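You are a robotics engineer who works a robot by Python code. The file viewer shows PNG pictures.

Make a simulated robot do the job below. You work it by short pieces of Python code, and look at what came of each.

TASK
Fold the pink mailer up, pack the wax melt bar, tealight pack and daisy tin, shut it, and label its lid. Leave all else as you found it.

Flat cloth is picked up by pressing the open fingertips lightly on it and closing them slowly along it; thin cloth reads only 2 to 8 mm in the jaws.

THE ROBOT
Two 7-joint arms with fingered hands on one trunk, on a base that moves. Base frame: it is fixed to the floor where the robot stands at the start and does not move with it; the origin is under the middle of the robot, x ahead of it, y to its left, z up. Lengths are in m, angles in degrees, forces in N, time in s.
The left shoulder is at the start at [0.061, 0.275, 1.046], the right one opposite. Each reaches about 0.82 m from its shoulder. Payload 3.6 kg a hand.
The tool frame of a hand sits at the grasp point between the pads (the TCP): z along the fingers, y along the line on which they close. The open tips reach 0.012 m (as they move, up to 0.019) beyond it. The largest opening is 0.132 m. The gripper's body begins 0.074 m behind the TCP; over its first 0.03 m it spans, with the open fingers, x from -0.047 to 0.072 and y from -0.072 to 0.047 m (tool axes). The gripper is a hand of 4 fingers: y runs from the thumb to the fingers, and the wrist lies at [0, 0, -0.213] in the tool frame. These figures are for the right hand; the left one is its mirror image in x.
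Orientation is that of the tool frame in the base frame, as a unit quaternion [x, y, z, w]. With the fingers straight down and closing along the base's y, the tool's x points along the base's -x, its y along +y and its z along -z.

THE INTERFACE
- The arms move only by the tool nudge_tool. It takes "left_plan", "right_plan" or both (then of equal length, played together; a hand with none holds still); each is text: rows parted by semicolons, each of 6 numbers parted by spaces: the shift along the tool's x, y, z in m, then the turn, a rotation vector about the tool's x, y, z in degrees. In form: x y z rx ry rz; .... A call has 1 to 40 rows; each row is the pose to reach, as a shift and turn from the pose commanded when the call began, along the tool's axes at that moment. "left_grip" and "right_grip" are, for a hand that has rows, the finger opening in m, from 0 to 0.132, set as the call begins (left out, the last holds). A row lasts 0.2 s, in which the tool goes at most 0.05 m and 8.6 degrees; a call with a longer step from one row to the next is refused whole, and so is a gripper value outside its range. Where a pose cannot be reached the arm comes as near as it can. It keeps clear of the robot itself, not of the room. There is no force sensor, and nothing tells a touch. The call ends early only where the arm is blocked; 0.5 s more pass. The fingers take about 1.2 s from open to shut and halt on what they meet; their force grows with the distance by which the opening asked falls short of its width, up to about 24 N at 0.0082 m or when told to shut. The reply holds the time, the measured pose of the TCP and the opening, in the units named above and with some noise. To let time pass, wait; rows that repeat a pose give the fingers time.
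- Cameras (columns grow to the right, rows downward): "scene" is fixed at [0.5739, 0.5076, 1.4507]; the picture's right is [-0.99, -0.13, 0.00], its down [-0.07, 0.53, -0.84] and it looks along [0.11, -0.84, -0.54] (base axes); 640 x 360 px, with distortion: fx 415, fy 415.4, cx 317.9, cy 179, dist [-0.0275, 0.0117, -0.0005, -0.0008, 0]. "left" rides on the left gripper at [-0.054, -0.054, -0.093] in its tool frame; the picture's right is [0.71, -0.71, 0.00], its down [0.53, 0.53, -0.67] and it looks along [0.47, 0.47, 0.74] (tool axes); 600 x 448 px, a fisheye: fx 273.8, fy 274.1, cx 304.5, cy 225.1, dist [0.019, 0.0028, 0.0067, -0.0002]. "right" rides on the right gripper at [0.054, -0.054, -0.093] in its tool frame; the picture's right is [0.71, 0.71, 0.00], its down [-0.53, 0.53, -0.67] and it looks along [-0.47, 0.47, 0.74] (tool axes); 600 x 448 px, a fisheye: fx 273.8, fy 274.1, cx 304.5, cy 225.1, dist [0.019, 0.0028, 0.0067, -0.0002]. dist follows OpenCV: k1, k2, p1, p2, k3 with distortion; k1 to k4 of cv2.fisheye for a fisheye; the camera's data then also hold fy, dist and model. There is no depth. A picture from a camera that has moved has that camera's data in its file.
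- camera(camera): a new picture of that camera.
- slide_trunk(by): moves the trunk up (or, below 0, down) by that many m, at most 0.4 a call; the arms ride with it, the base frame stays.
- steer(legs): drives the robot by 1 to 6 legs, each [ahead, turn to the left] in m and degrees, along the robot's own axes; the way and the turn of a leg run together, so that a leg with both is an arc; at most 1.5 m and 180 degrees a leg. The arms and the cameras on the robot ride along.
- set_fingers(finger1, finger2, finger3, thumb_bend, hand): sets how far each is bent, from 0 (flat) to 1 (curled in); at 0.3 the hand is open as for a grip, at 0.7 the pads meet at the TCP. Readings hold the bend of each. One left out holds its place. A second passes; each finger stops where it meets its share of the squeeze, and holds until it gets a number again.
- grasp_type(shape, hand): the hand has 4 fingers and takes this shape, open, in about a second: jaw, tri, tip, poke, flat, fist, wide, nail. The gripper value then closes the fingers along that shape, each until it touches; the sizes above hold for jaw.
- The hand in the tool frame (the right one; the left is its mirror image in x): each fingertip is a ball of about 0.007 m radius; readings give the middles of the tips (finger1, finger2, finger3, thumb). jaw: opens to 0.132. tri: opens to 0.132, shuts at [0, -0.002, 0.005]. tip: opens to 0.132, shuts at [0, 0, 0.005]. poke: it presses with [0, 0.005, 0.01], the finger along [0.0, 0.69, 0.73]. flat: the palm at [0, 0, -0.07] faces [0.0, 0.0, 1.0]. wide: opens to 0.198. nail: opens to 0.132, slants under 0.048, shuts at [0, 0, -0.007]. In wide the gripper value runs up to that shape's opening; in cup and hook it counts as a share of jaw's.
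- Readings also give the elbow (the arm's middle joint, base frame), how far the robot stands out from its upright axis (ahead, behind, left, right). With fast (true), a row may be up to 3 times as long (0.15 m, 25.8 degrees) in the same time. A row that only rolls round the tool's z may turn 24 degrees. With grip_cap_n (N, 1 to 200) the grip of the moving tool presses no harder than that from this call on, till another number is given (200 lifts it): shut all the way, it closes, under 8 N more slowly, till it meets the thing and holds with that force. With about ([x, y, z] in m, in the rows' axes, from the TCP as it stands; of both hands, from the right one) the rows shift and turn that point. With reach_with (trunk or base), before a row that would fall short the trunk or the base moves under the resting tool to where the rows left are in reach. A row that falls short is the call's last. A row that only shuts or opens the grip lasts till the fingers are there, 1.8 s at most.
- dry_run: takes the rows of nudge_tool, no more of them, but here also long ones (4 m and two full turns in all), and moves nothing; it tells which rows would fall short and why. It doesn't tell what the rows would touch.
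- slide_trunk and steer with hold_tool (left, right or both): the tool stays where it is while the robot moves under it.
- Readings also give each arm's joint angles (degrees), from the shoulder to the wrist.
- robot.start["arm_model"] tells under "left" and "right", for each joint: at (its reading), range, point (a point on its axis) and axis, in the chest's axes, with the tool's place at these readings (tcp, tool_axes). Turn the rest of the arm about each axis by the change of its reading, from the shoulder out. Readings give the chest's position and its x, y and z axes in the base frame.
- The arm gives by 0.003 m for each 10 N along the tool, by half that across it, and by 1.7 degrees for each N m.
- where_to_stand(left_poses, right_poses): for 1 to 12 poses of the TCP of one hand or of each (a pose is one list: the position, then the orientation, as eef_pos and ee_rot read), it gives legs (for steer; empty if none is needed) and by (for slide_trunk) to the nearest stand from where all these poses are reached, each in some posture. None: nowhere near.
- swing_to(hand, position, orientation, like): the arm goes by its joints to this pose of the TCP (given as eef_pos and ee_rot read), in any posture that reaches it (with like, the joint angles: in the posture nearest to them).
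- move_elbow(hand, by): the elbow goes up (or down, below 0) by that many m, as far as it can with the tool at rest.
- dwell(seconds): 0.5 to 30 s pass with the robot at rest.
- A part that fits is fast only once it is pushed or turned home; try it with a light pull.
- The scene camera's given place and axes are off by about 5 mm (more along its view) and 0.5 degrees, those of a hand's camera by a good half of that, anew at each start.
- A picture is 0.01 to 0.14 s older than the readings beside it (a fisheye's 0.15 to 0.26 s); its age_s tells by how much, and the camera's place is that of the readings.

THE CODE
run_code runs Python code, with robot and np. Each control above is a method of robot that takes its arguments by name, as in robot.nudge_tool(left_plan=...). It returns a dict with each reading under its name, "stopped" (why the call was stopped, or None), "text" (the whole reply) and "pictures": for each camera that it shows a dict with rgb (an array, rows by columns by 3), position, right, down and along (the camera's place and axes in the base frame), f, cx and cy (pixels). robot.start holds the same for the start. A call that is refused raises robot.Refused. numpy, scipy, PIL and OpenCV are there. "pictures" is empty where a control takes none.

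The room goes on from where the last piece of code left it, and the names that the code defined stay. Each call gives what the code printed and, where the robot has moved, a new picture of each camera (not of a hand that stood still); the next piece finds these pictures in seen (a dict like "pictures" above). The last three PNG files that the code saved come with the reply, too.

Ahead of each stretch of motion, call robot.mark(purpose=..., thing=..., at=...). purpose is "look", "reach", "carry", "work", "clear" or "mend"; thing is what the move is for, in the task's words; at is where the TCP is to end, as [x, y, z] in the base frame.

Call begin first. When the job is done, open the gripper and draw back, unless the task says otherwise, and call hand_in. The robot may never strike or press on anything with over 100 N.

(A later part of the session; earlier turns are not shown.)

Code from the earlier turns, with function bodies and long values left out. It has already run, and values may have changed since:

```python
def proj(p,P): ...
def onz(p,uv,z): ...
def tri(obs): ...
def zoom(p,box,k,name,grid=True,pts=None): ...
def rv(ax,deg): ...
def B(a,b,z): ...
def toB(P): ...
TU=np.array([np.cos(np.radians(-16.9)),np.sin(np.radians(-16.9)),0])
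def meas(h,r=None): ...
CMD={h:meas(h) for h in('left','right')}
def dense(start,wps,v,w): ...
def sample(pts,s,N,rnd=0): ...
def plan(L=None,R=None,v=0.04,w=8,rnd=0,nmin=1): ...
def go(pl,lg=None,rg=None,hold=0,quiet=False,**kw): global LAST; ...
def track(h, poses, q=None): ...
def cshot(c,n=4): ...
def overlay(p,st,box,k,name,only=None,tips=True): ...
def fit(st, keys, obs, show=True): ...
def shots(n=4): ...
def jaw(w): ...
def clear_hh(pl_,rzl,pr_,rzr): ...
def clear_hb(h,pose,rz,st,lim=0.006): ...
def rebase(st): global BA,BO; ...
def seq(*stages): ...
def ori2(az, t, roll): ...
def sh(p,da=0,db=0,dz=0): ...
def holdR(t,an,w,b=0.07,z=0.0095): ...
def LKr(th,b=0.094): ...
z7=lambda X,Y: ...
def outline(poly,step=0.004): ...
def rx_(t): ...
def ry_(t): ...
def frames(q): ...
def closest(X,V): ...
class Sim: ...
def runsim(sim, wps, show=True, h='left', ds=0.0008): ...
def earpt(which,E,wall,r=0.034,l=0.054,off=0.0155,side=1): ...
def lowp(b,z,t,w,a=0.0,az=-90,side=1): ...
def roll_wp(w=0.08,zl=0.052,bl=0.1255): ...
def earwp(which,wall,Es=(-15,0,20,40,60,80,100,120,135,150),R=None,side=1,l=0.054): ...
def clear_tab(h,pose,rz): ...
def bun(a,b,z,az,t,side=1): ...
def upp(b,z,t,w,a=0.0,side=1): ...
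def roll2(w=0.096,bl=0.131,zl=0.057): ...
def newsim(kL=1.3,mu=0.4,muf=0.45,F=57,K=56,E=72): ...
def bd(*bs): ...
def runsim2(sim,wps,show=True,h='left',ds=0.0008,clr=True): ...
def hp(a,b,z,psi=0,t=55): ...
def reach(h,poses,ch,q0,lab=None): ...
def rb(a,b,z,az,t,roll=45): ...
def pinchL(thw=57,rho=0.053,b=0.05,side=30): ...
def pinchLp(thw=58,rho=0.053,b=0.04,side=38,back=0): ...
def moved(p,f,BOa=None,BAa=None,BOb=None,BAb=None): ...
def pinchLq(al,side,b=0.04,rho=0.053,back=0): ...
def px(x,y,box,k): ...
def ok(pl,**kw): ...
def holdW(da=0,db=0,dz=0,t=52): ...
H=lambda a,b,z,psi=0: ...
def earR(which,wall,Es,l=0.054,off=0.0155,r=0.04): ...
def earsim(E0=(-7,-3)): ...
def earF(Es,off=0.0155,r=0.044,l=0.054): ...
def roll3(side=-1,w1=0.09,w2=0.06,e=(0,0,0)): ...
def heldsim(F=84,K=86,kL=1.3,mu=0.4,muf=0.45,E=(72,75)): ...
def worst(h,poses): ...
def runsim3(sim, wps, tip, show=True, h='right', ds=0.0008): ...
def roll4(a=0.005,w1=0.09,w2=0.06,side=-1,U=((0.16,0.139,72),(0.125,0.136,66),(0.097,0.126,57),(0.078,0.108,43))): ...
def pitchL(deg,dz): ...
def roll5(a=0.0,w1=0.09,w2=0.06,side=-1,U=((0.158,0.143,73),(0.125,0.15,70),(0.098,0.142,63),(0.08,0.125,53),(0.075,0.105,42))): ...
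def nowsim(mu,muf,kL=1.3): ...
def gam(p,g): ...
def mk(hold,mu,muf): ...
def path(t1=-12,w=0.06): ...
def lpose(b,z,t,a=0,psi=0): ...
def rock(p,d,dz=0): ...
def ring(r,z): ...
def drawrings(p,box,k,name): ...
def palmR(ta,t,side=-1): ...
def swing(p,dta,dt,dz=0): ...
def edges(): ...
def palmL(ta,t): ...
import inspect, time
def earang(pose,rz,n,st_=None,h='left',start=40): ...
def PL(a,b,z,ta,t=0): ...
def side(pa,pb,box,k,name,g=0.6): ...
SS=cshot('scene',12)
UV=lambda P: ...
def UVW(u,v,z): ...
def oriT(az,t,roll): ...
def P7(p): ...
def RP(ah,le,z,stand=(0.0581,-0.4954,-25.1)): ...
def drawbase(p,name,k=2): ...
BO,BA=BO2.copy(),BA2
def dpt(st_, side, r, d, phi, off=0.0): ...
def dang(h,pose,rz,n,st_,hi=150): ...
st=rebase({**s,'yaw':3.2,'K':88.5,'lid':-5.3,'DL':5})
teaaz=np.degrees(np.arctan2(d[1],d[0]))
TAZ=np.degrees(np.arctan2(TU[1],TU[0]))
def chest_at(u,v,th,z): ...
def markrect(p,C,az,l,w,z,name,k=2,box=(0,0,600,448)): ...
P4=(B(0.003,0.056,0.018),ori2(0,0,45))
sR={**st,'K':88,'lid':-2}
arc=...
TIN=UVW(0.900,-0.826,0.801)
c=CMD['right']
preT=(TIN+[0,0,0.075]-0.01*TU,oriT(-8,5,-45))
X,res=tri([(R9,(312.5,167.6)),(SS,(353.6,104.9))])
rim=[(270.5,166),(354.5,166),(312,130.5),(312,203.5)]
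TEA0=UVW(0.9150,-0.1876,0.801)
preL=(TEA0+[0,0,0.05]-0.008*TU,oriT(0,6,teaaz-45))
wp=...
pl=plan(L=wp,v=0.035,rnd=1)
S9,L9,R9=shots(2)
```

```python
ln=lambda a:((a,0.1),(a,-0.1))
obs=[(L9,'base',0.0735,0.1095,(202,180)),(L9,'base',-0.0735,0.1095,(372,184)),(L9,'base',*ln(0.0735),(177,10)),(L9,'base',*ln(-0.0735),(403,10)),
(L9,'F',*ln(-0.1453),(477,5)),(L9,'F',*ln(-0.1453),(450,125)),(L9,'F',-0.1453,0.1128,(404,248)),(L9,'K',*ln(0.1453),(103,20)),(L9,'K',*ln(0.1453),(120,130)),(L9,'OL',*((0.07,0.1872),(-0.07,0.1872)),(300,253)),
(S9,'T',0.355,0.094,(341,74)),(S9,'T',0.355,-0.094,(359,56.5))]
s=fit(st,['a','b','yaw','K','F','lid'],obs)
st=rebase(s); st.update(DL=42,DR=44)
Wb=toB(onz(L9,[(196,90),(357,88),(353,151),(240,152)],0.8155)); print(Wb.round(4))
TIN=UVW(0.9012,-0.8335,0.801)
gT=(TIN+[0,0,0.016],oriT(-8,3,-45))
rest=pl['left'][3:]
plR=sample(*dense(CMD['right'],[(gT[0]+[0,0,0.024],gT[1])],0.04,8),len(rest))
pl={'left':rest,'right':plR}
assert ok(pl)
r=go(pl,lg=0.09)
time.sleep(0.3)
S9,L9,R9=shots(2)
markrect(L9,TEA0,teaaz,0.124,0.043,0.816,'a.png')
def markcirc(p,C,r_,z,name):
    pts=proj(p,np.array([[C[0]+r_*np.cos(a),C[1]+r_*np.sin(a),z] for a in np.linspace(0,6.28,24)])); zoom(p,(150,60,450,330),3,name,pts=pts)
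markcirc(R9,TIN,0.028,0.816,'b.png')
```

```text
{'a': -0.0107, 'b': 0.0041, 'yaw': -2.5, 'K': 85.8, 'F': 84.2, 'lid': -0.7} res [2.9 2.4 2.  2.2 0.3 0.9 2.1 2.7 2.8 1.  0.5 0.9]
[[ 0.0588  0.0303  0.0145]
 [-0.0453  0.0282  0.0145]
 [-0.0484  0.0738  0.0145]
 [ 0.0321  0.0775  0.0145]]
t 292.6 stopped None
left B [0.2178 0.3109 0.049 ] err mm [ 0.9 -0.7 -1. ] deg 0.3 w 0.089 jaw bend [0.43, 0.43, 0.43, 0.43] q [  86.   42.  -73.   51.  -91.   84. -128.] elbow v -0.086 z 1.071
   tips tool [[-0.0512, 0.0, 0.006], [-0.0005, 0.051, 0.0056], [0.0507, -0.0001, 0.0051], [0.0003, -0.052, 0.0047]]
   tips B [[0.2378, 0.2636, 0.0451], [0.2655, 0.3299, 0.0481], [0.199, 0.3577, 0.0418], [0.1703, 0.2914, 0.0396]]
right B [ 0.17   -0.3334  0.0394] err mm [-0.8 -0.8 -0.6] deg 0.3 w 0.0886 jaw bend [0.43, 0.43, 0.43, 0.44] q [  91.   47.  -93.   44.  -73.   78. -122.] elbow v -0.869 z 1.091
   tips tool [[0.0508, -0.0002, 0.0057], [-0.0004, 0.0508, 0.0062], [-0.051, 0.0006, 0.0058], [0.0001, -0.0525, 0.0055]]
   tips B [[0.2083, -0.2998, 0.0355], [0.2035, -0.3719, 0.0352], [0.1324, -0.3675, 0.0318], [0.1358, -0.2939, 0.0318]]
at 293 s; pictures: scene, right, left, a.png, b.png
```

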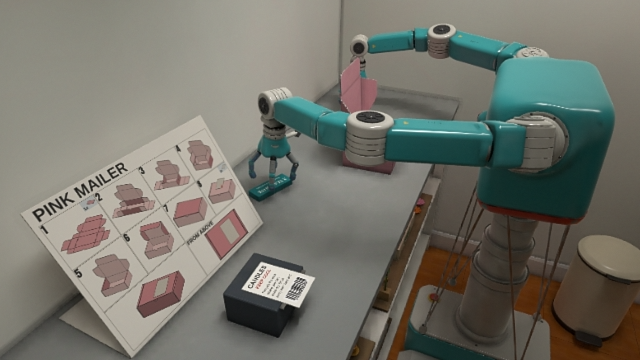

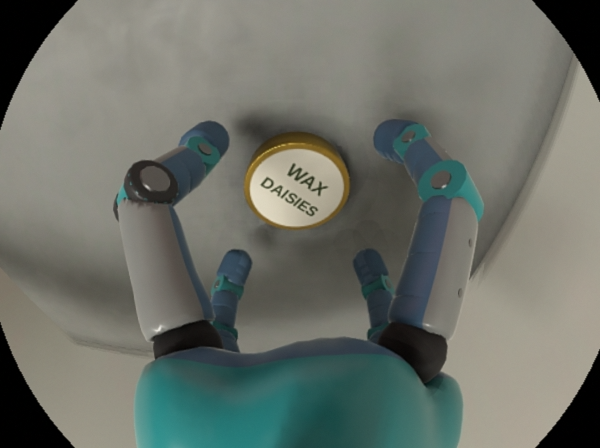

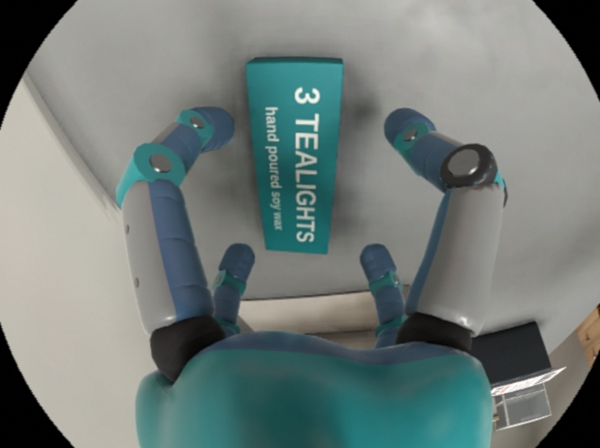

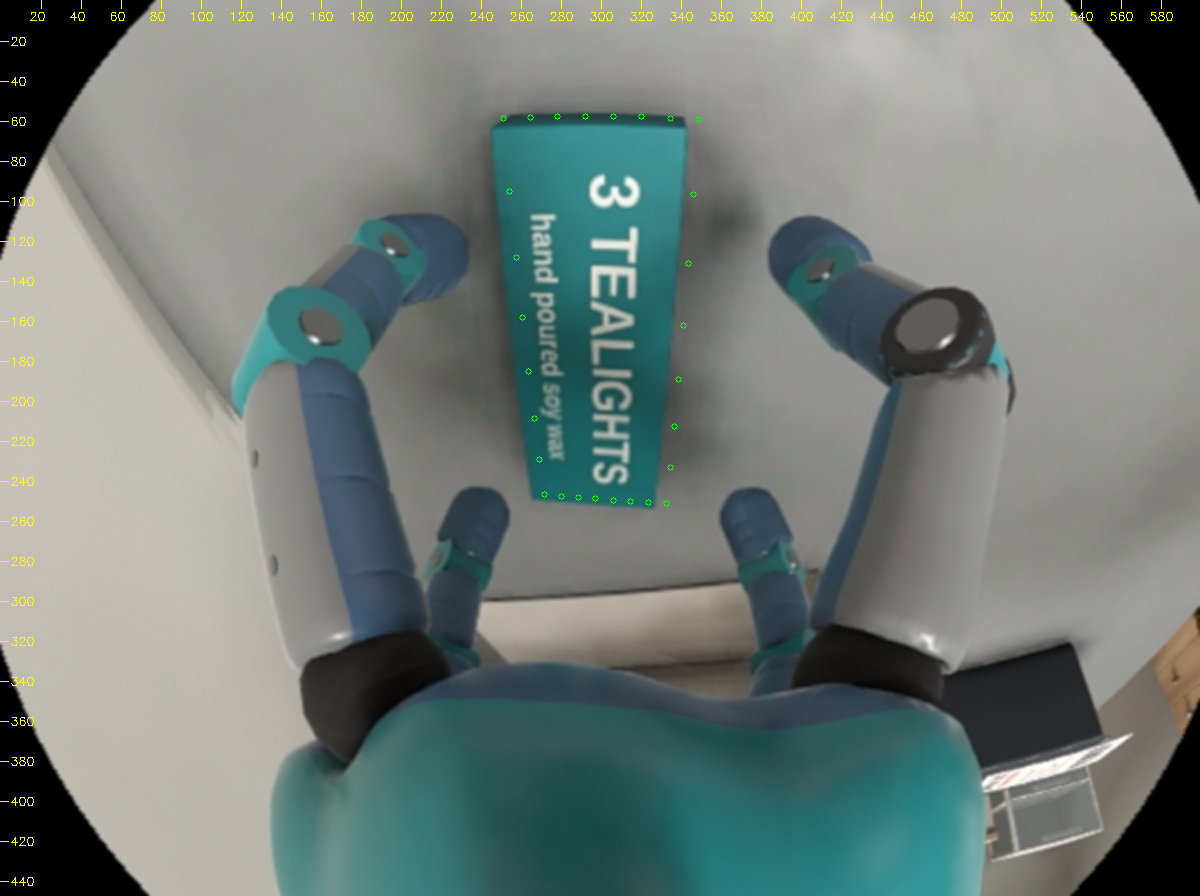

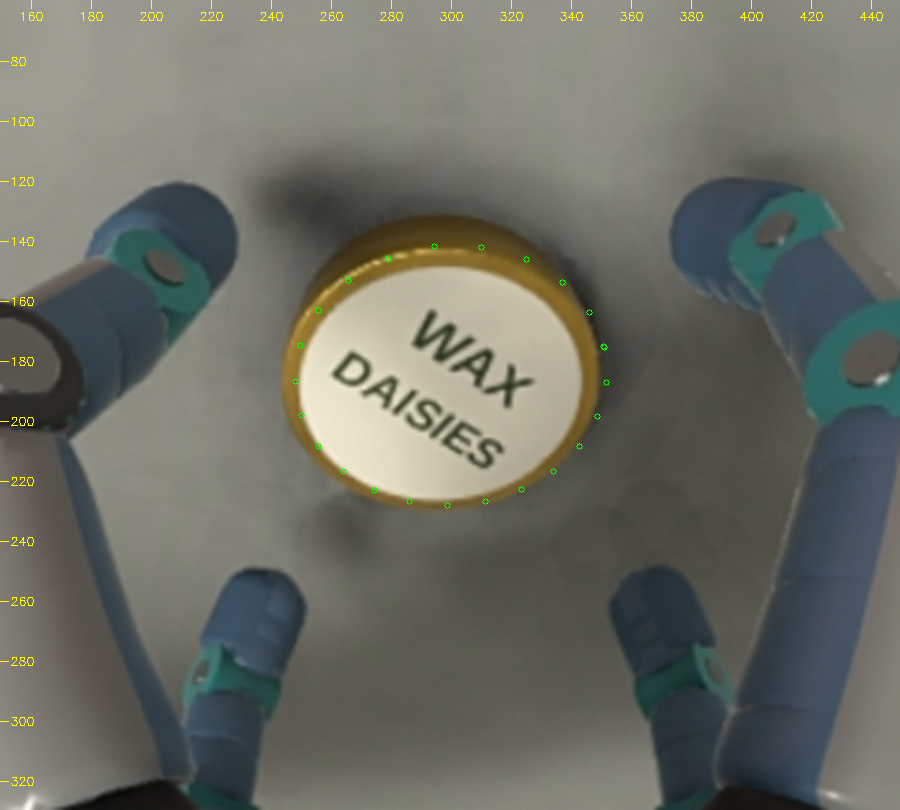

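```python
Tc=[]
for a_,b_,c_ in (((246,63),(104,340.7),(281.7,172.7)),((342,62),(129.5,372),(291.7,179)),((326,253),(75.7,444),(258.3,196.3)),((265,248),(53.3,413),(248.3,190.3))):
    X,res=tri([(L9,a_),(SS,c_)]); print(UV(X),np.round(res,4))
C=onz(L9,[(246,63),(342,62),(326,253),(265,248)],0.817); U=UV(C); d=(U[2]+U[3]-U[0]-U[1])/2; teaaz=np.degrees(np.arctan2(d[1],d[0]))
print(U.mean(0),teaaz,np.linalg.norm(d),np.linalg.norm(U[0]-U[1]),np.linalg.norm(U[2]-U[3]))
TEA0=UVW(*U.mean(0)[:2],0.801)
gL=(TEA0+[0,0,0.0155],oriT(-10,3.5,teaaz-45))
gT=(TIN+[0,0,0.0160]-0.001*TU,oriT(-8,2,-45))
pl=plan(L=[(gL[0]+[0,0,0.022],gL[1]),gL],R=[gT],v=0.010)
assert ok(pl)
r=go(pl)
if max(meas('left')[0][2]-gL[0][2],meas('right')[0][2]-gT[0][2])<0.003:
    r=go({'left':[gL],'right':[gT]},lg=0.0,rg=0.0,grip_cap_n=14)
S9,L9,R9=shots(2)
markrect(L9,TEA0,teaaz,0.124,0.043,0.817,'a.png'); markcirc(R9,TIN,0.028,0.816,'b.png')
```

```text
[[ 0.9165 -0.2529  0.8194]] [0.0007 0.0007]
[[ 0.8771 -0.2392  0.8157]] [0.0007 0.0007]
[[ 0.9184 -0.1235  0.8174]] [0.0008 0.0008]
[[ 0.9588 -0.1378  0.8171]] [0.001 0.001]
[ 0.918775 -0.187675  0.817   ] 70.1696606988455 0.12336541249475073 0.042469400749245344 0.043111599367223634
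t 293.7 stopped None
left B [0.2292 0.3118 0.0147] err mm [ 0.6  0.9 -0.8] deg 0.1 w 0.089 jaw bend [0.43, 0.43, 0.43, 0.43] q [  85.   35.  -74.   38.  -90.   82. -136.] elbow v -0.120 z 1.053
   tips tool [[-0.0512, 0.0, 0.006], [-0.0005, 0.051, 0.0056], [0.0507, -0.0001, 0.0051], [0.0003, -0.052, 0.0047]]
   tips B [[0.2484, 0.2641, 0.0105], [0.2771, 0.33, 0.0116], [0.2108, 0.3588, 0.0078], [0.1811, 0.2928, 0.0075]]
right B [ 0.1702 -0.3328  0.0161] err mm [ 0.3 -0.2  0.1] deg 0.3 w 0.0886 jaw bend [0.43, 0.43, 0.43, 0.44] q [  89.   45.  -93.   41.  -73.   77. -123.] elbow v -0.864 z 1.077
   tips tool [[0.0508, -0.0002, 0.0057], [-0.0004, 0.0508, 0.0062], [-0.051, 0.0006, 0.0058], [0.0001, -0.0525, 0.0055]]
   tips B [[0.2084, -0.2992, 0.0115], [0.2035, -0.3713, 0.0111], [0.1324, -0.3669, 0.0093], [0.1358, -0.2932, 0.0094]]
t 295.9 stopped None
left B [0.2293 0.3119 0.0147] err mm [ 0.6  1.  -0.8] deg 0.2 w 0.0602 jaw bend [0.53, 0.52, 0.53, 0.51] q [  85.   35.  -74.   38.  -90.   82. -136.] elbow v -0.120 z 1.053
   tips tool [[-0.0359, 0.0003, 0.0041], [-0.0003, 0.037, 0.0052], [0.0367, 0.0004, 0.005], [-0.0001, -0.037, 0.005]]
   tips B [[0.243, 0.2786, 0.0118], [0.2641, 0.3252, 0.0114], [0.2165, 0.3461, 0.0086], [0.1953, 0.2981, 0.0078]]
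right B [ 0.1702 -0.3328  0.0161] err mm [ 0.3 -0.2  0.1] deg 0.3 w 0.0504 jaw bend [0.55, 0.54, 0.55, 0.55] q [  89.   45.  -93.   41.  -73.   77. -123.] elbow v -0.864 z 1.077
   tips tool [[0.0316, -0.0005, 0.0048], [0.0002, 0.0331, 0.0053], [-0.0324, 0.0002, 0.0047], [0.0007, -0.0307, 0.0046]]
   tips B [[0.1937, -0.3116, 0.012], [0.1923, -0.3575, 0.0116], [0.1461, -0.3543, 0.0107], [0.1506, -0.3092, 0.0108]]
at 296 s; pictures: scene, right, left, a.png, b.png
```

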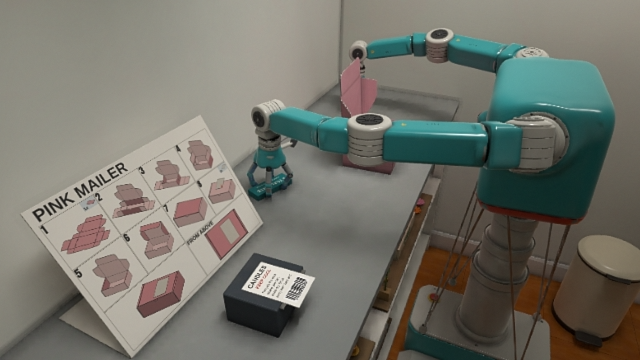

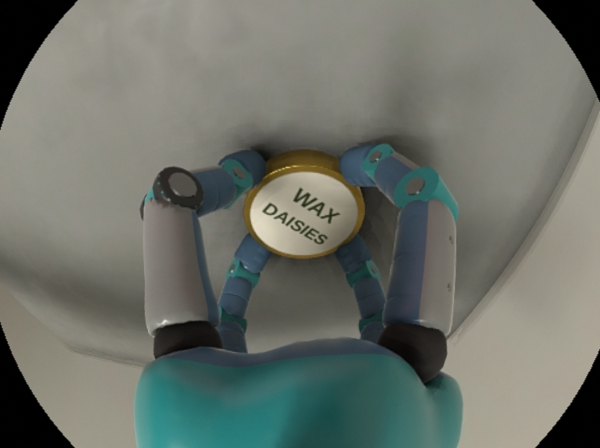

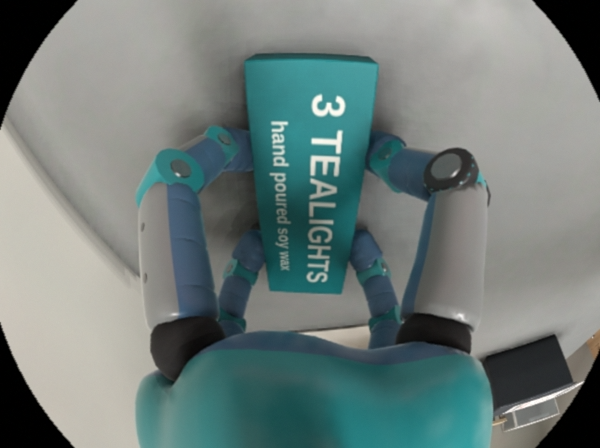

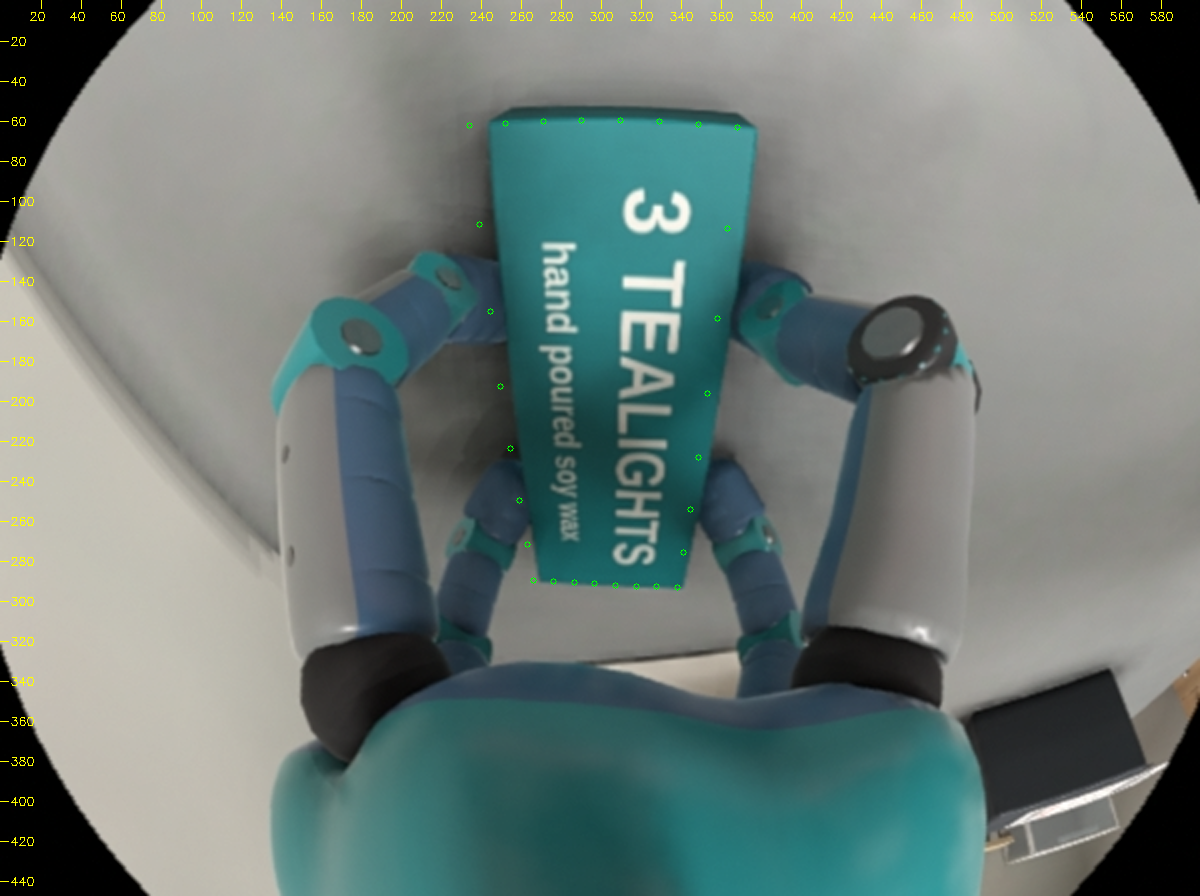

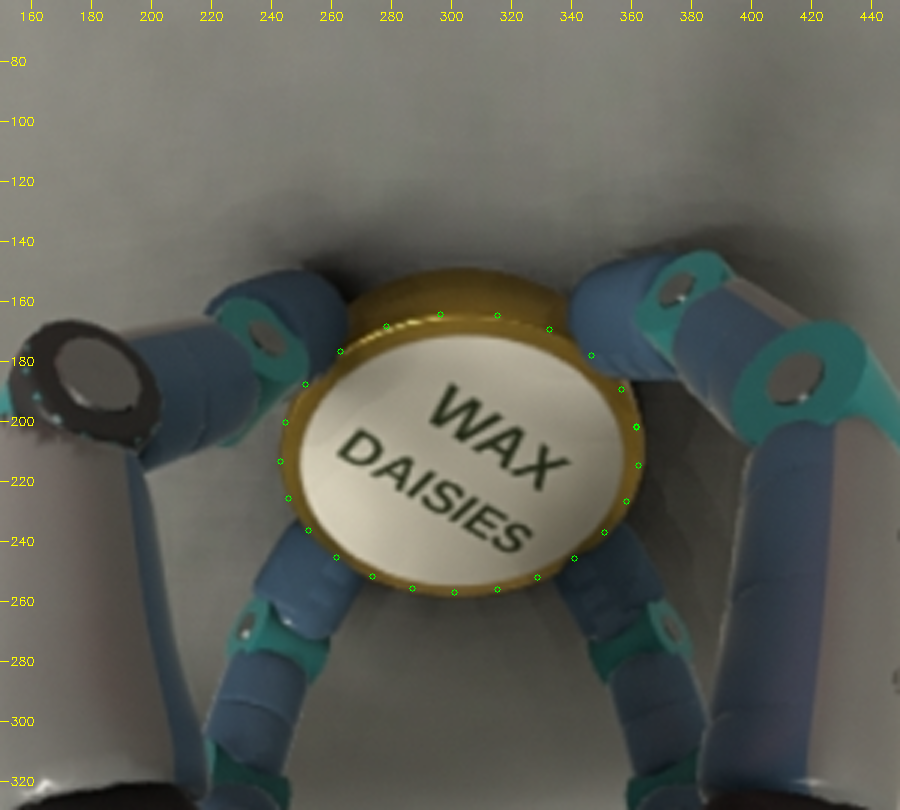

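```python
dz_=np.degrees(BA)-TAZ-teaaz
Rt=lambda f:rv([0,0,1],dz_*f)@gL[1]
Lp_=[(gL[0]+[0,0,0.03]-0.008*TU,gL[1]),(B(0.13,0.295,0.09),Rt(0.2)),(B(0.0,0.245,0.104),Rt(0.6)),(B(-0.045,0.15,0.107),Rt(0.9)),(B(-0.03,0.04,0.107),Rt(1)),(B(0.002,-0.008,0.100),Rt(1))]
Rwait=(B(-0.035,-0.235,0.106),ori2(0,0,-45))
Rp_=[(gT[0]+[0,0,0.03]-0.008*TU,gT[1]),(B(0.07,-0.30,0.095),ori2(0,0,-47)),Rwait]
pl=plan(L=Lp_,R=Rp_,v=0.032,rnd=1)
for i,p in enumerate(pl['left']): print(i,toB(p[0]).round(3),clear_hb('left',p,jaw(0.06),st,0.010),clear_hb('right',pl['right'][i],jaw(0.05),st,0.010),clear_hh(p,jaw(0.06),pl['right'][i],jaw(0.05))[0])
assert ok(pl); o=track('left',pl['left']); o=track('right',pl['right'])
robot.mark(purpose='carry',thing='tealight pack',at=[float(v) for v in B(0.003,-0.008,0.017)])
r=go(pl)
S9,L9,R9=shots(2)
overlay(L9,st,(0,0,600,448),2,'a.png'); overlay(R9,st,(0,0,600,448),2,'b.png')
```

```text
0 [0.216 0.31  0.041] [] [] 0.4501
1 [0.194 0.307 0.058] [] [] 0.4485
2 [0.167 0.302 0.072] [] [] 0.445
3 [0.14  0.296 0.083] [] [] 0.4406
4 [0.112 0.288 0.091] [] [] 0.4361
5 [0.084 0.277 0.095] [] [] 0.4316
6 [0.056 0.267 0.098] [] [] 0.4209
7 [0.028 0.256 0.101] [] [] 0.4107
8 [0.004 0.24  0.103] [] [] 0.3968
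9 [-0.013  0.217  0.105] [] [] 0.3732
10 [-0.026  0.19   0.106] [] [] 0.3442
11 [-0.037  0.162  0.106] [] [] 0.3097
12 [-0.041  0.133  0.107] [] [] 0.2706
13 [-0.039  0.103  0.107] [] [] 0.2317
14 [-0.034  0.073  0.107] [] [] 0.1918
15 [-0.027  0.044  0.106] [] [] 0.1532
16 [-0.014  0.017  0.104] [] [] 0.1186
17 [ 0.002 -0.008  0.1  ] [] [] 0.0894
left end q [ 106.   20.  -82.   78.  -77.   81. -143.] max err 0.0 0.0 elbow v min -0.232 end -0.232
right end q [ 99.  75. -88. 114. -76.  80. -81.] max err 0.0 0.0 elbow v min -0.973 end -0.973
t 300.0 stopped None
left B [ 0.0001 -0.0068  0.0985] err mm [-1.9  1.2 -1.5] deg 0.6 w 0.0599 jaw bend [0.53, 0.52, 0.53, 0.52] q [  99.   19.  -72.   78.  -86.   89. -141.] elbow v -0.228 z 1.101
   tips tool [[-0.0359, 0.0003, 0.0041], [-0.0008, 0.0356, 0.0055], [0.0367, 0.0004, 0.005], [-0.0008, -0.0357, 0.0048]]
   tips B [[-0.025, -0.0326, 0.0959], [0.0248, -0.0327, 0.0945], [0.0262, 0.0186, 0.092], [-0.0258, 0.0175, 0.0923]]
right B [-0.0367 -0.2345  0.1062] err mm [-1.7  0.5  0.2] deg 0.4 w 0.0504 jaw bend [0.55, 0.54, 0.55, 0.55] q [102.  75. -92. 114. -75.  78. -82.] elbow v -0.975 z 1.176
   tips tool [[0.0316, -0.0005, 0.0048], [0.0002, 0.0331, 0.0053], [-0.0324, 0.0002, 0.0047], [0.0007, -0.0307, 0.0046]]
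   tips B [[-0.0148, -0.2117, 0.1013], [-0.0132, -0.2577, 0.1007], [-0.0595, -0.2576, 0.1016], [-0.058, -0.2123, 0.1018]]
at 300 s; pictures: scene, right, left, a.png, b.png
```

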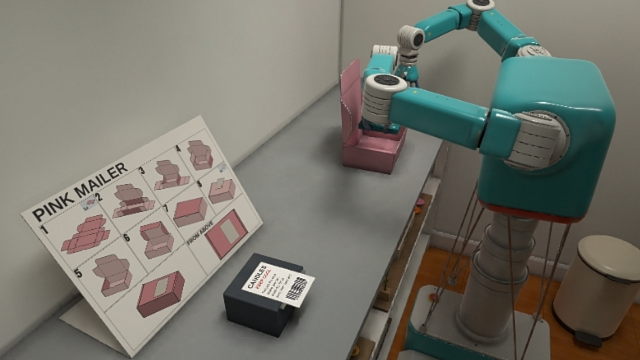

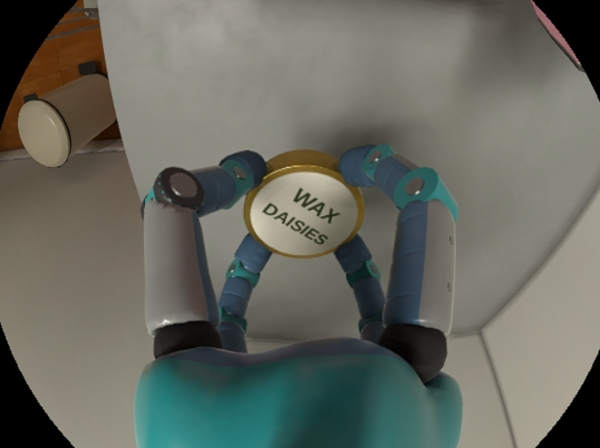

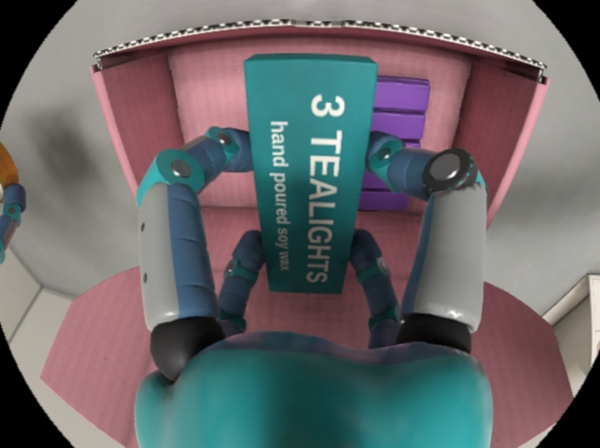

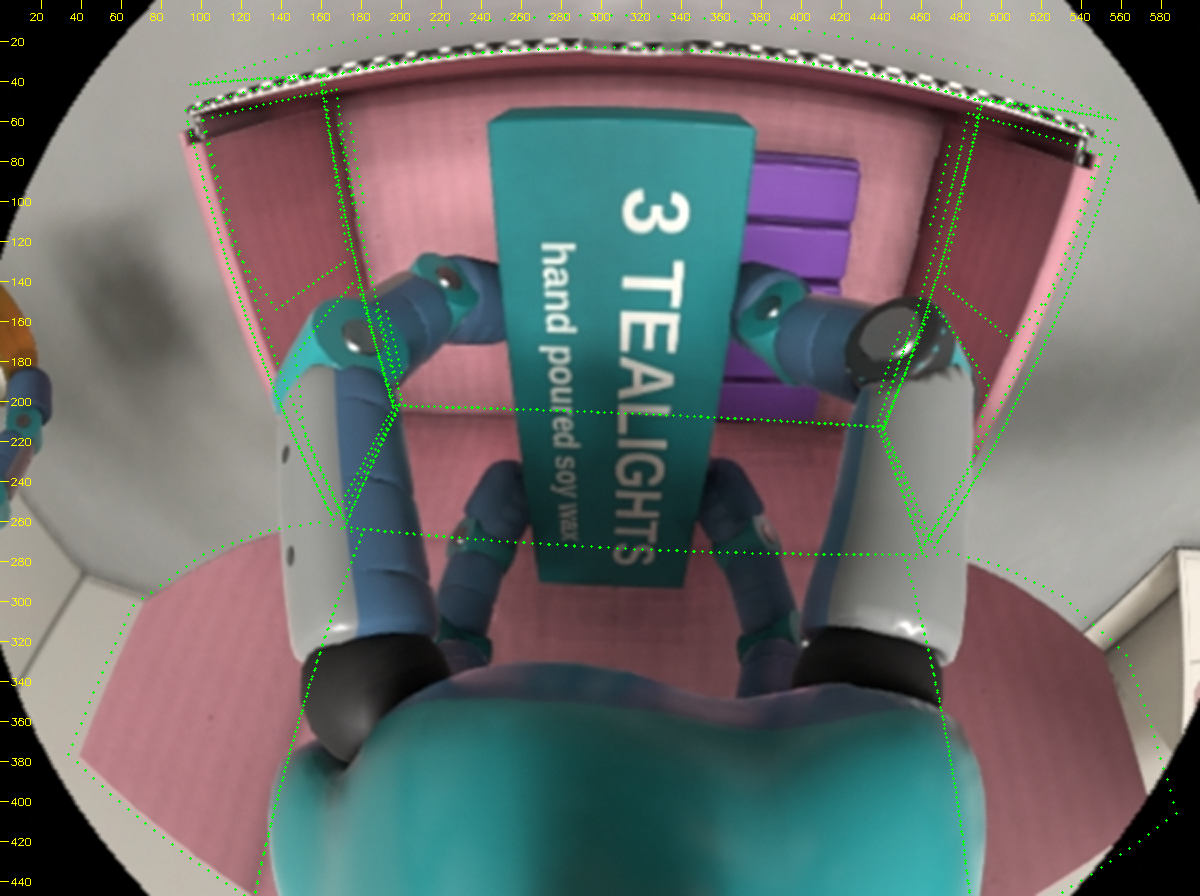

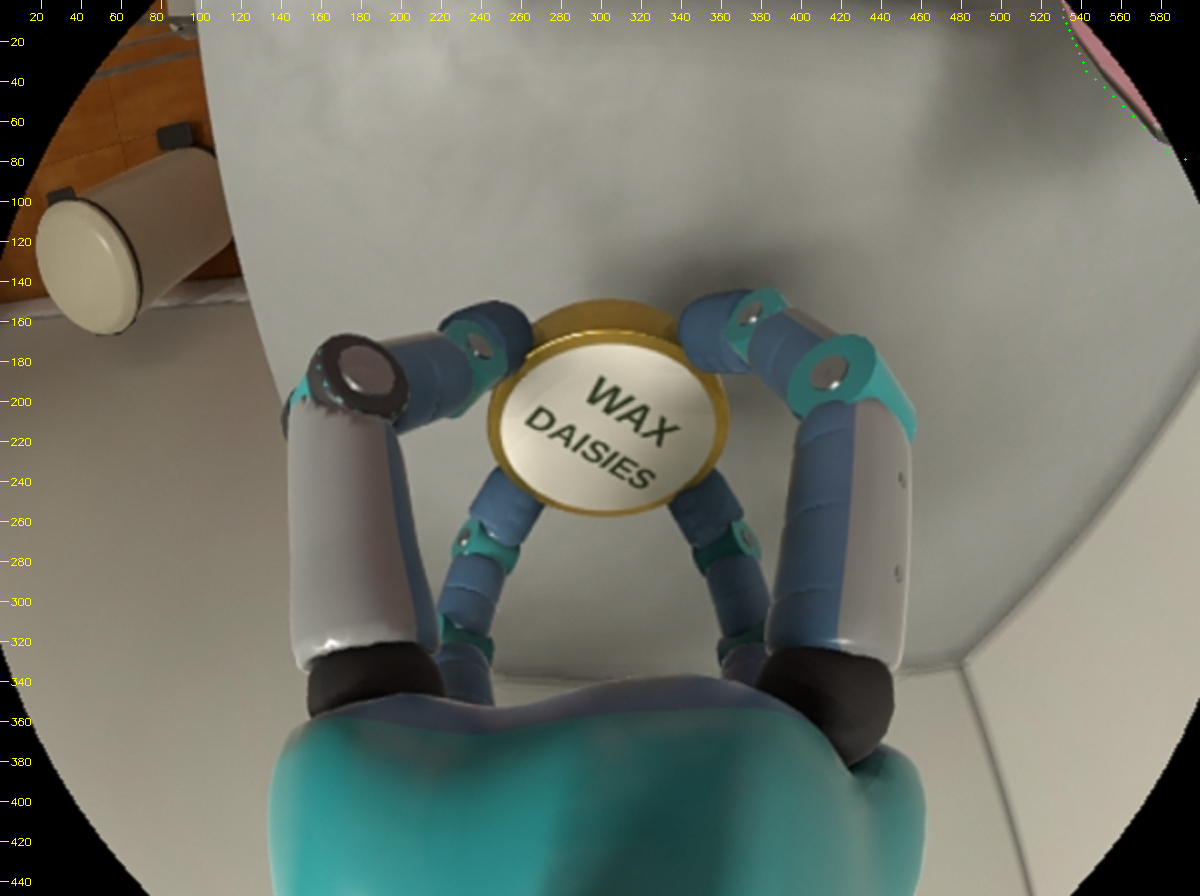

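```python
obs=[(L9,'base',-0.0735,-0.1095,(167,49)),(L9,'base',-0.0735,0.1095,(474,61)),(L9,'base',*ln(0.0735),(210,207)),(L9,'base',*ln(0.0735),(415,217)),(L9,'base',*ln(-0.0735),(310,38)),
(L9,'F',-0.1453,-0.1128,(95,54)),(L9,'F',-0.1453,0.1128,(545,67)),(L9,'F',*ln(-0.1453),(260,22)),(L9,'OL',*((0.07,0.1872),(-0.07,0.1872)),(520,150)),(L9,'OR',*((0.07,-0.1872),(-0.07,-0.1872)),(110,130))]
s=fit(st,['a','b','yaw','F'],obs); st=rebase(s)
print('wax',toB(onz(L9,[(429,80),(407,209)],0.8155)).round(4))
print('pack',toB(onz(L9,[(245,61),(378,63),(341,293),(269,290)],meas('left')[0][2]+0.0023)).round(4),toB(meas('left')[0]).round(4))
```

```text
{'a': 0.0089, 'b': -0.0046, 'yaw': -0.2, 'F': 81.7} res [2.6 1.3 2.1 1.5 0.4 3.4 3.  0.1 4.2 2.3]
wax [[-0.0543  0.0724  0.0145]
 [ 0.0532  0.0795  0.0145]]
pack [[-0.0715 -0.0228  0.1008]
 [-0.072   0.0203  0.1008]
 [ 0.0522  0.0195  0.1008]
 [ 0.0532 -0.0237  0.1008]] [-0.0088 -0.0022  0.0985]
at 300 s; pictures: none, as the robot has not moved
```

```python
S9=cshot('scene',8)
overlay(S9,st,(330,110,420,185),12,'a.png',only=['base','F','K','OL','OR'])
overlay(L9,st,(60,0,580,300),2,'b.png',only=['base','F','K','OL','OR'])
print(UV(BO),np.degrees(BA)-TAZ)
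```

```text
[[ 0.7191 -0.5162  0.801 ]] 3.3691521992695552
at 300 s; pictures: a.png, b.png
```

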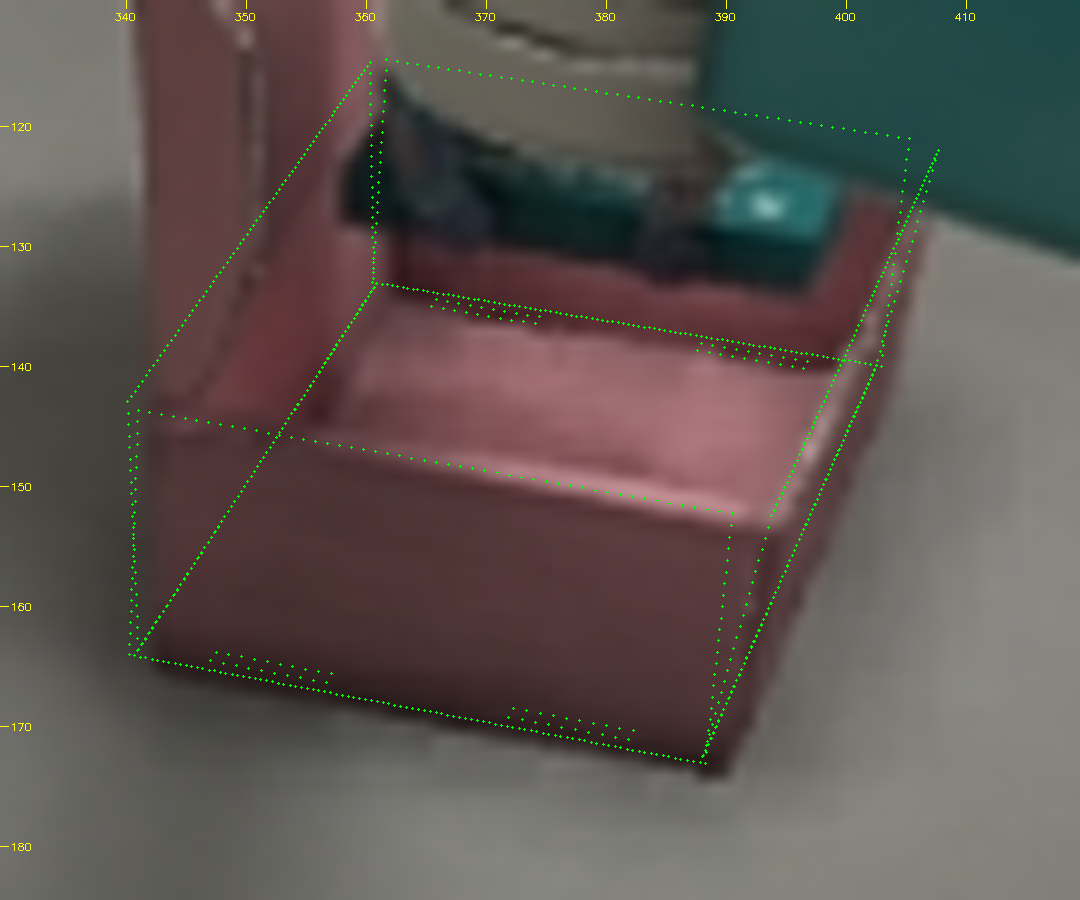

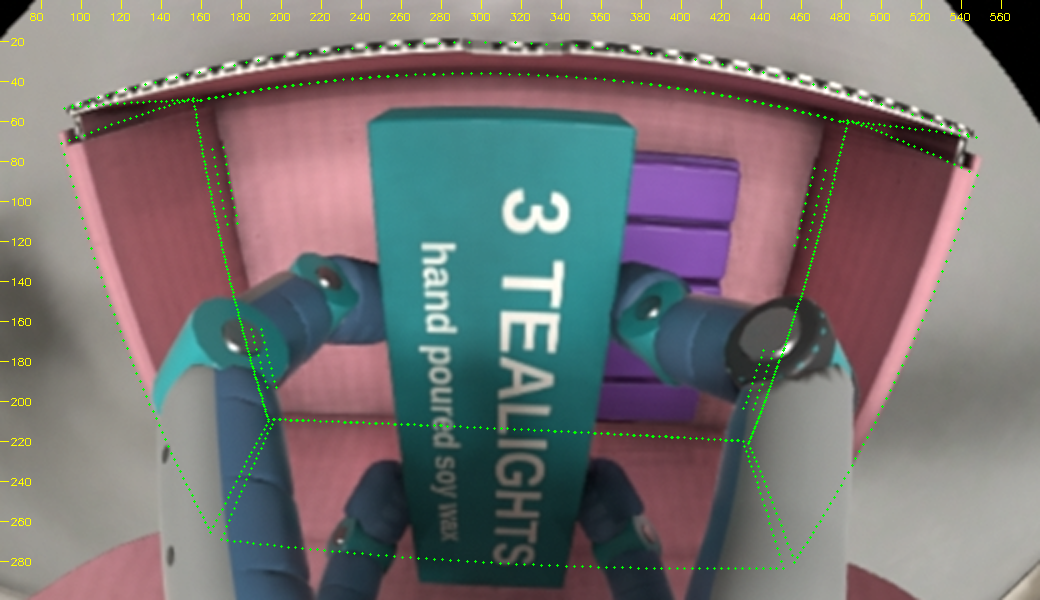

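```python
st=rebase({**st,'a':-0.005,'b':0.002,'F':85})
pl=plan(L=[(B(0.003,-0.008,0.08),Rt(1)),(B(0.003,-0.008,0.033),Rt(1))],v=0.02,rnd=1)
assert ok(pl)
r=go(pl)
S9,L9,R9=shots(2)
overlay(L9,st,(60,0,580,340),2,'b.png',only=['base','F','K','OL','OR'])
```

```text
t 301.3 stopped None
left B [ 0.0028 -0.0065  0.0308] err mm [-0.2  1.5 -2.2] deg 0.6 w 0.0598 jaw bend [0.53, 0.52, 0.53, 0.52] q [  93.   16.  -76.   76.  -90.   83. -143.] elbow v -0.234 z 1.066
   tips tool [[-0.0346, 0.0003, 0.0056], [-0.0008, 0.0356, 0.0055], [0.0349, 0.0002, 0.0056], [-0.0008, -0.0357, 0.0048]]
   tips B [[-0.0211, -0.0318, 0.0266], [0.0277, -0.0323, 0.0269], [0.0274, 0.0179, 0.0238], [-0.0232, 0.0175, 0.0245]]
at 301 s; pictures: scene, left, b.png
```

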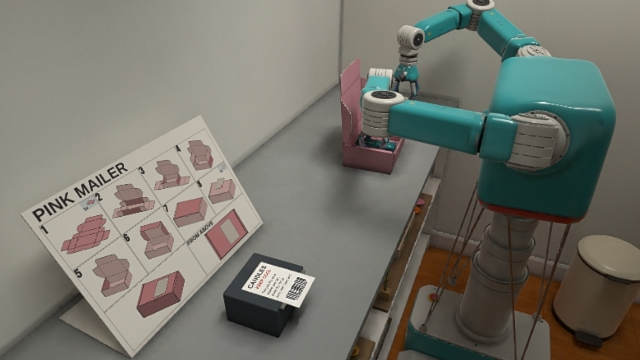

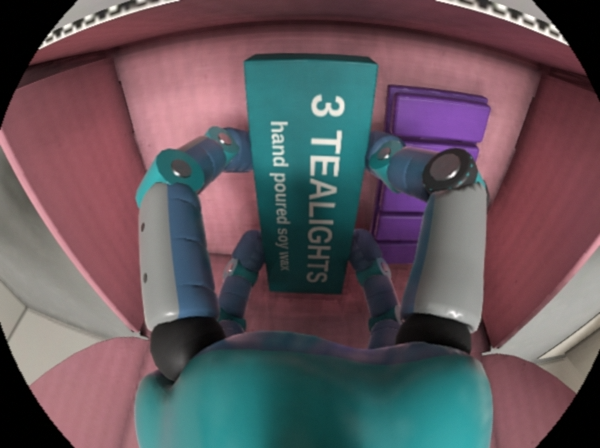

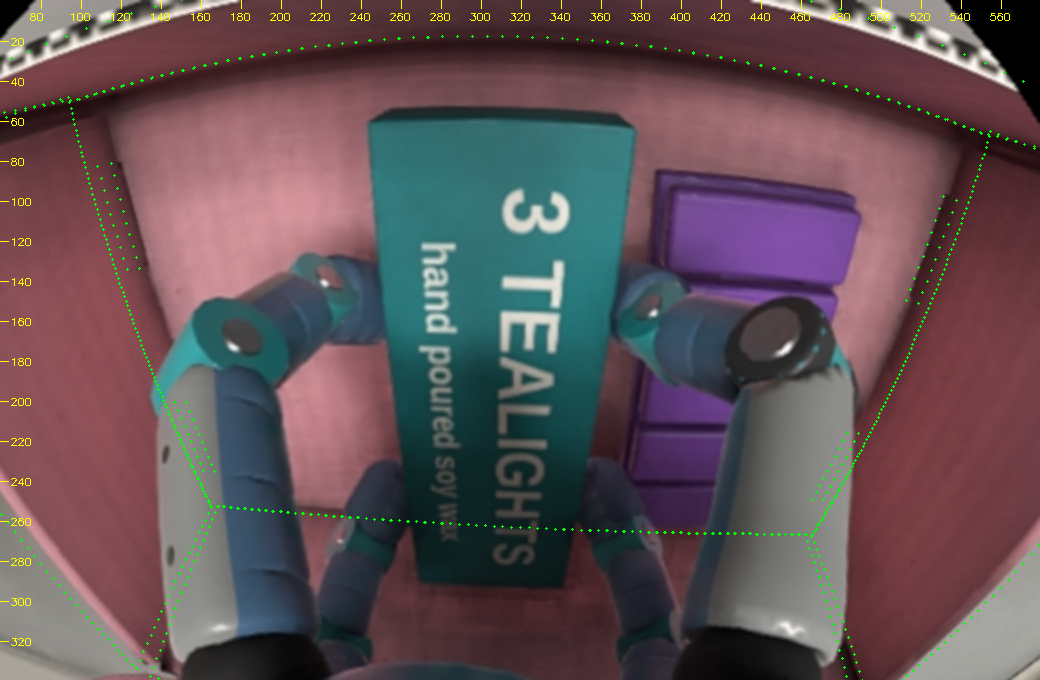

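```python
print('wax edge',toB(onz(L9,[(387,85),(371,240)],0.806)).round(4))
pd=(B(0.003,-0.0095,0.0182),Rt(1))
r=go(plan(L=[pd],v=0.008))
robot.mark(purpose='clear',thing='tealight pack',at=[float(v) for v in B(-0.03,0.16,0.13)])
r=go({'left':[pd]},lg=0.070,grip_cap_n=200)
S9,L9,R9=shots(2)
print('pack',toB(onz(L9,[(245,61),(378,63),(341,293),(269,290)],0.8185)).round(4))
overlay(L9,st,(60,0,580,340),2,'b.png',only=['base','F','K','OL','OR'])
```

```text
wax edge [[-0.0473  0.0275  0.005 ]
 [ 0.0463  0.034   0.005 ]]
t 302.2 stopped None
left B [ 0.002  -0.0087  0.0178] err mm [-1.   0.8 -0.4] deg 0.5 w 0.0598 jaw bend [0.53, 0.52, 0.53, 0.52] q [  92.   15.  -77.   76.  -92.   82. -143.] elbow v -0.234 z 1.059
   tips tool [[-0.0363, 0.0004, 0.0053], [-0.0008, 0.0356, 0.0055], [0.0349, 0.0002, 0.0056], [-0.0008, -0.0357, 0.0048]]
   tips B [[-0.0232, -0.0351, 0.014], [0.0268, -0.0346, 0.0139], [0.0267, 0.0156, 0.0108], [-0.0239, 0.0155, 0.0115]]
t 303.5 stopped None
left B [ 0.0018 -0.0092  0.0174] err mm [-1.2  0.3 -0.8] deg 0.5 w 0.069 jaw bend [0.49, 0.49, 0.49, 0.49] q [  92.   15.  -77.   76.  -92.   82. -143.] elbow v -0.236 z 1.057
   tips tool [[-0.0407, 0.0002, 0.005], [0.0009, 0.0403, 0.0044], [0.0402, -0.0001, 0.0057], [0.0001, -0.0403, 0.0052]]
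   tips B [[-0.0266, -0.0386, 0.0139], [0.0312, -0.037, 0.0147], [0.03, 0.0192, 0.0102], [-0.0268, 0.0188, 0.0105]]
pack [[-0.0604 -0.0292  0.0175]
 [-0.0609  0.0146  0.0175]
 [ 0.0656  0.0139  0.0175]
 [ 0.0667 -0.0301  0.0175]]
at 303 s; pictures: scene, left, b.png
```

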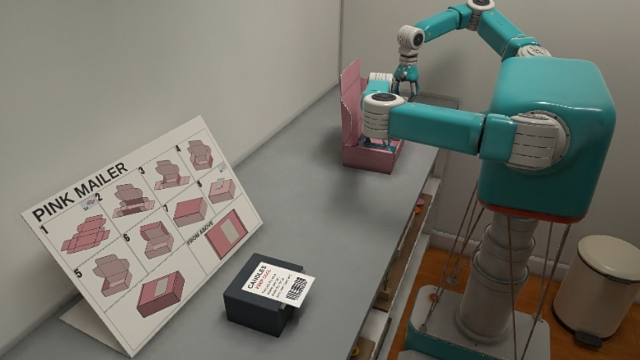

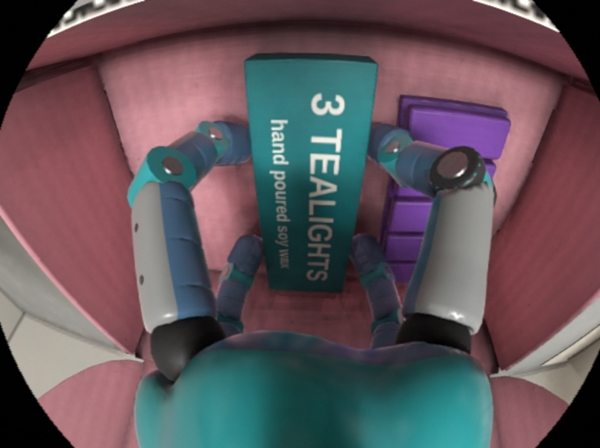

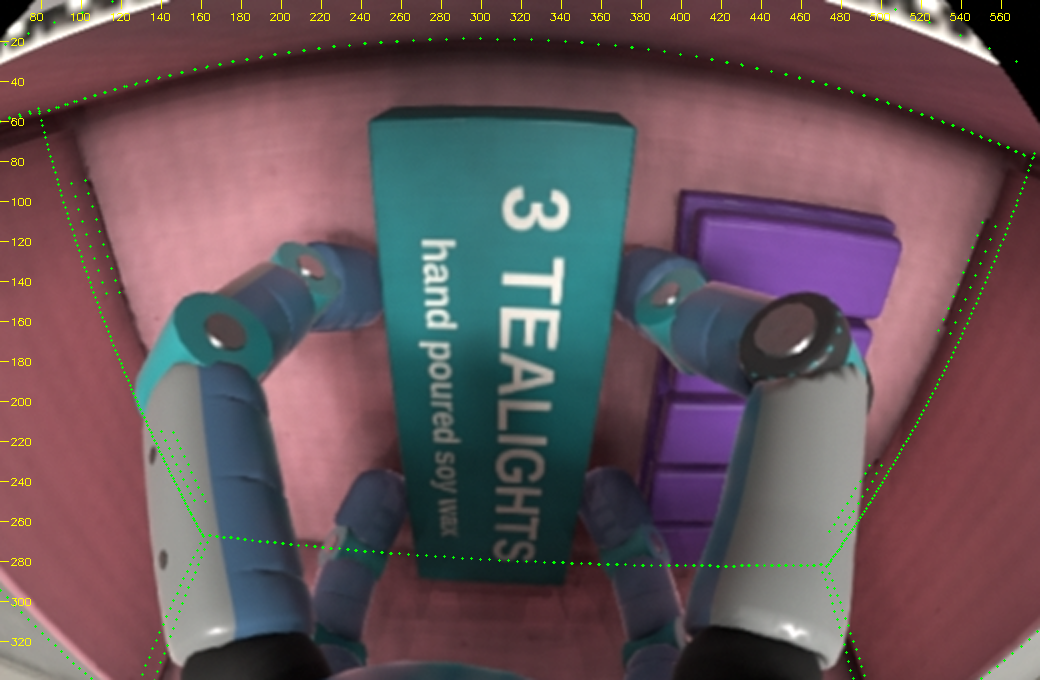

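```python
Lx=[(B(0.002,-0.009,0.06),Rt(1)),(B(-0.012,0.0,0.102),Rt(1)),(B(-0.04,0.08,0.115),ori2(-90,10,-25)),(B(-0.04,0.16,0.135),ori2(-85,30,10)),bun(-0.01,0.205,0.15,-82,55)]
Rtin=ori2(-90,3,-45)
plL=plan(L=Lx,v=0.032,w=8,rnd=1)['left']
plR=plan(R=[(B(-0.04,-0.14,0.106),ori2(0,0,-45)),(B(-0.02,-0.075,0.104),ori2(-90,2,-45)),(B(-0.002,-0.0635,0.085),Rtin),(B(-0.002,-0.0635,0.034),Rtin)],v=0.026,rnd=1)['right']
k=5
N=max(len(plL),k+len(plR))
pl={'left':plL+[plL[-1]]*(N-len(plL)),'right':[CMD['right']]*k+plR+[plR[-1]]*(N-k-len(plR))}
for i,(a_,b_) in enumerate(zip(pl['left'],pl['right'])): print(i,toB(a_[0]).round(3),toB(b_[0]).round(3),clear_hb('left',a_,jaw(0.075),st,0.008),clear_hb('right',b_,jaw(0.05),st,0.008),clear_hh(a_,jaw(0.075),b_,jaw(0.05))[0])
assert ok(pl); o=track('left',pl['left']); o=track('right',pl['right'])
```

```text
0 [ 0.001 -0.008  0.049] [-0.038 -0.233  0.106] [] [] 0.0929
1 [-0.005 -0.003  0.077] [-0.038 -0.233  0.106] [] [] 0.0924
2 [-0.014  0.01   0.098] [-0.038 -0.233  0.106] [] [] 0.1037
3 [-0.024  0.035  0.108] [-0.038 -0.233  0.106] [] [] 0.1268
4 [-0.033  0.062  0.112] [-0.038 -0.233  0.106] [] [] 0.1493
5 [-0.039  0.085  0.117] [-0.039 -0.209  0.106] [] [] 0.1458
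6 [-0.04   0.102  0.121] [-0.039 -0.185  0.106] [] [] 0.1387
7 [-0.04   0.118  0.124] [-0.039 -0.161  0.106] [] [] 0.1312
8 [-0.04   0.133  0.128] [-0.037 -0.137  0.106] [] [] 0.1237
9 [-0.04   0.148  0.132] [-0.032 -0.114  0.105] [] [] 0.1147
10 [-0.038  0.161  0.136] [-0.024 -0.092  0.103] [] [] 0.1055
11 [-0.034  0.17   0.139] [-0.014 -0.075  0.096] [] [] 0.0983
12 [-0.029  0.178  0.142] [-0.005 -0.066  0.08 ] [] [] 0.0973
13 [-0.025  0.186  0.144] [-0.002 -0.064  0.058] [] ['SR-f2m 6', 'SR-f3m 6', 'IR-f2m 5', 'IR-f3m 5'] 0.1066
14 [-0.02   0.193  0.147] [-0.002 -0.064  0.034] [] ['FR-f3p 6', 'KR-f2p 6', 'SR-f2p 2', 'SR-f3p 2', 'IR-f2p 1', 'IR-f3p 1'] 0.1238
15 [-0.015  0.201  0.15 ] [-0.002 -0.064  0.034] [] ['FR-f3p 6', 'KR-f2p 6', 'SR-f2p 2', 'SR-f3p 2', 'IR-f2p 1', 'IR-f3p 1'] 0.137
16 [-0.011  0.209  0.153] [-0.002 -0.064  0.034] [] ['FR-f3p 6', 'KR-f2p 6', 'SR-f2p 2', 'SR-f3p 2', 'IR-f2p 1', 'IR-f3p 1'] 0.1442
left end q [ 68.  82. -61. 121. -54.  38. -86.] max err 0.0 0.0 elbow v min -0.233 end 0.083
right end q [100.  41. -94.  98. -81.  74. -63.] max err 0.0 0.0 elbow v min -0.972 end -0.824
at 303 s; pictures: scene
```

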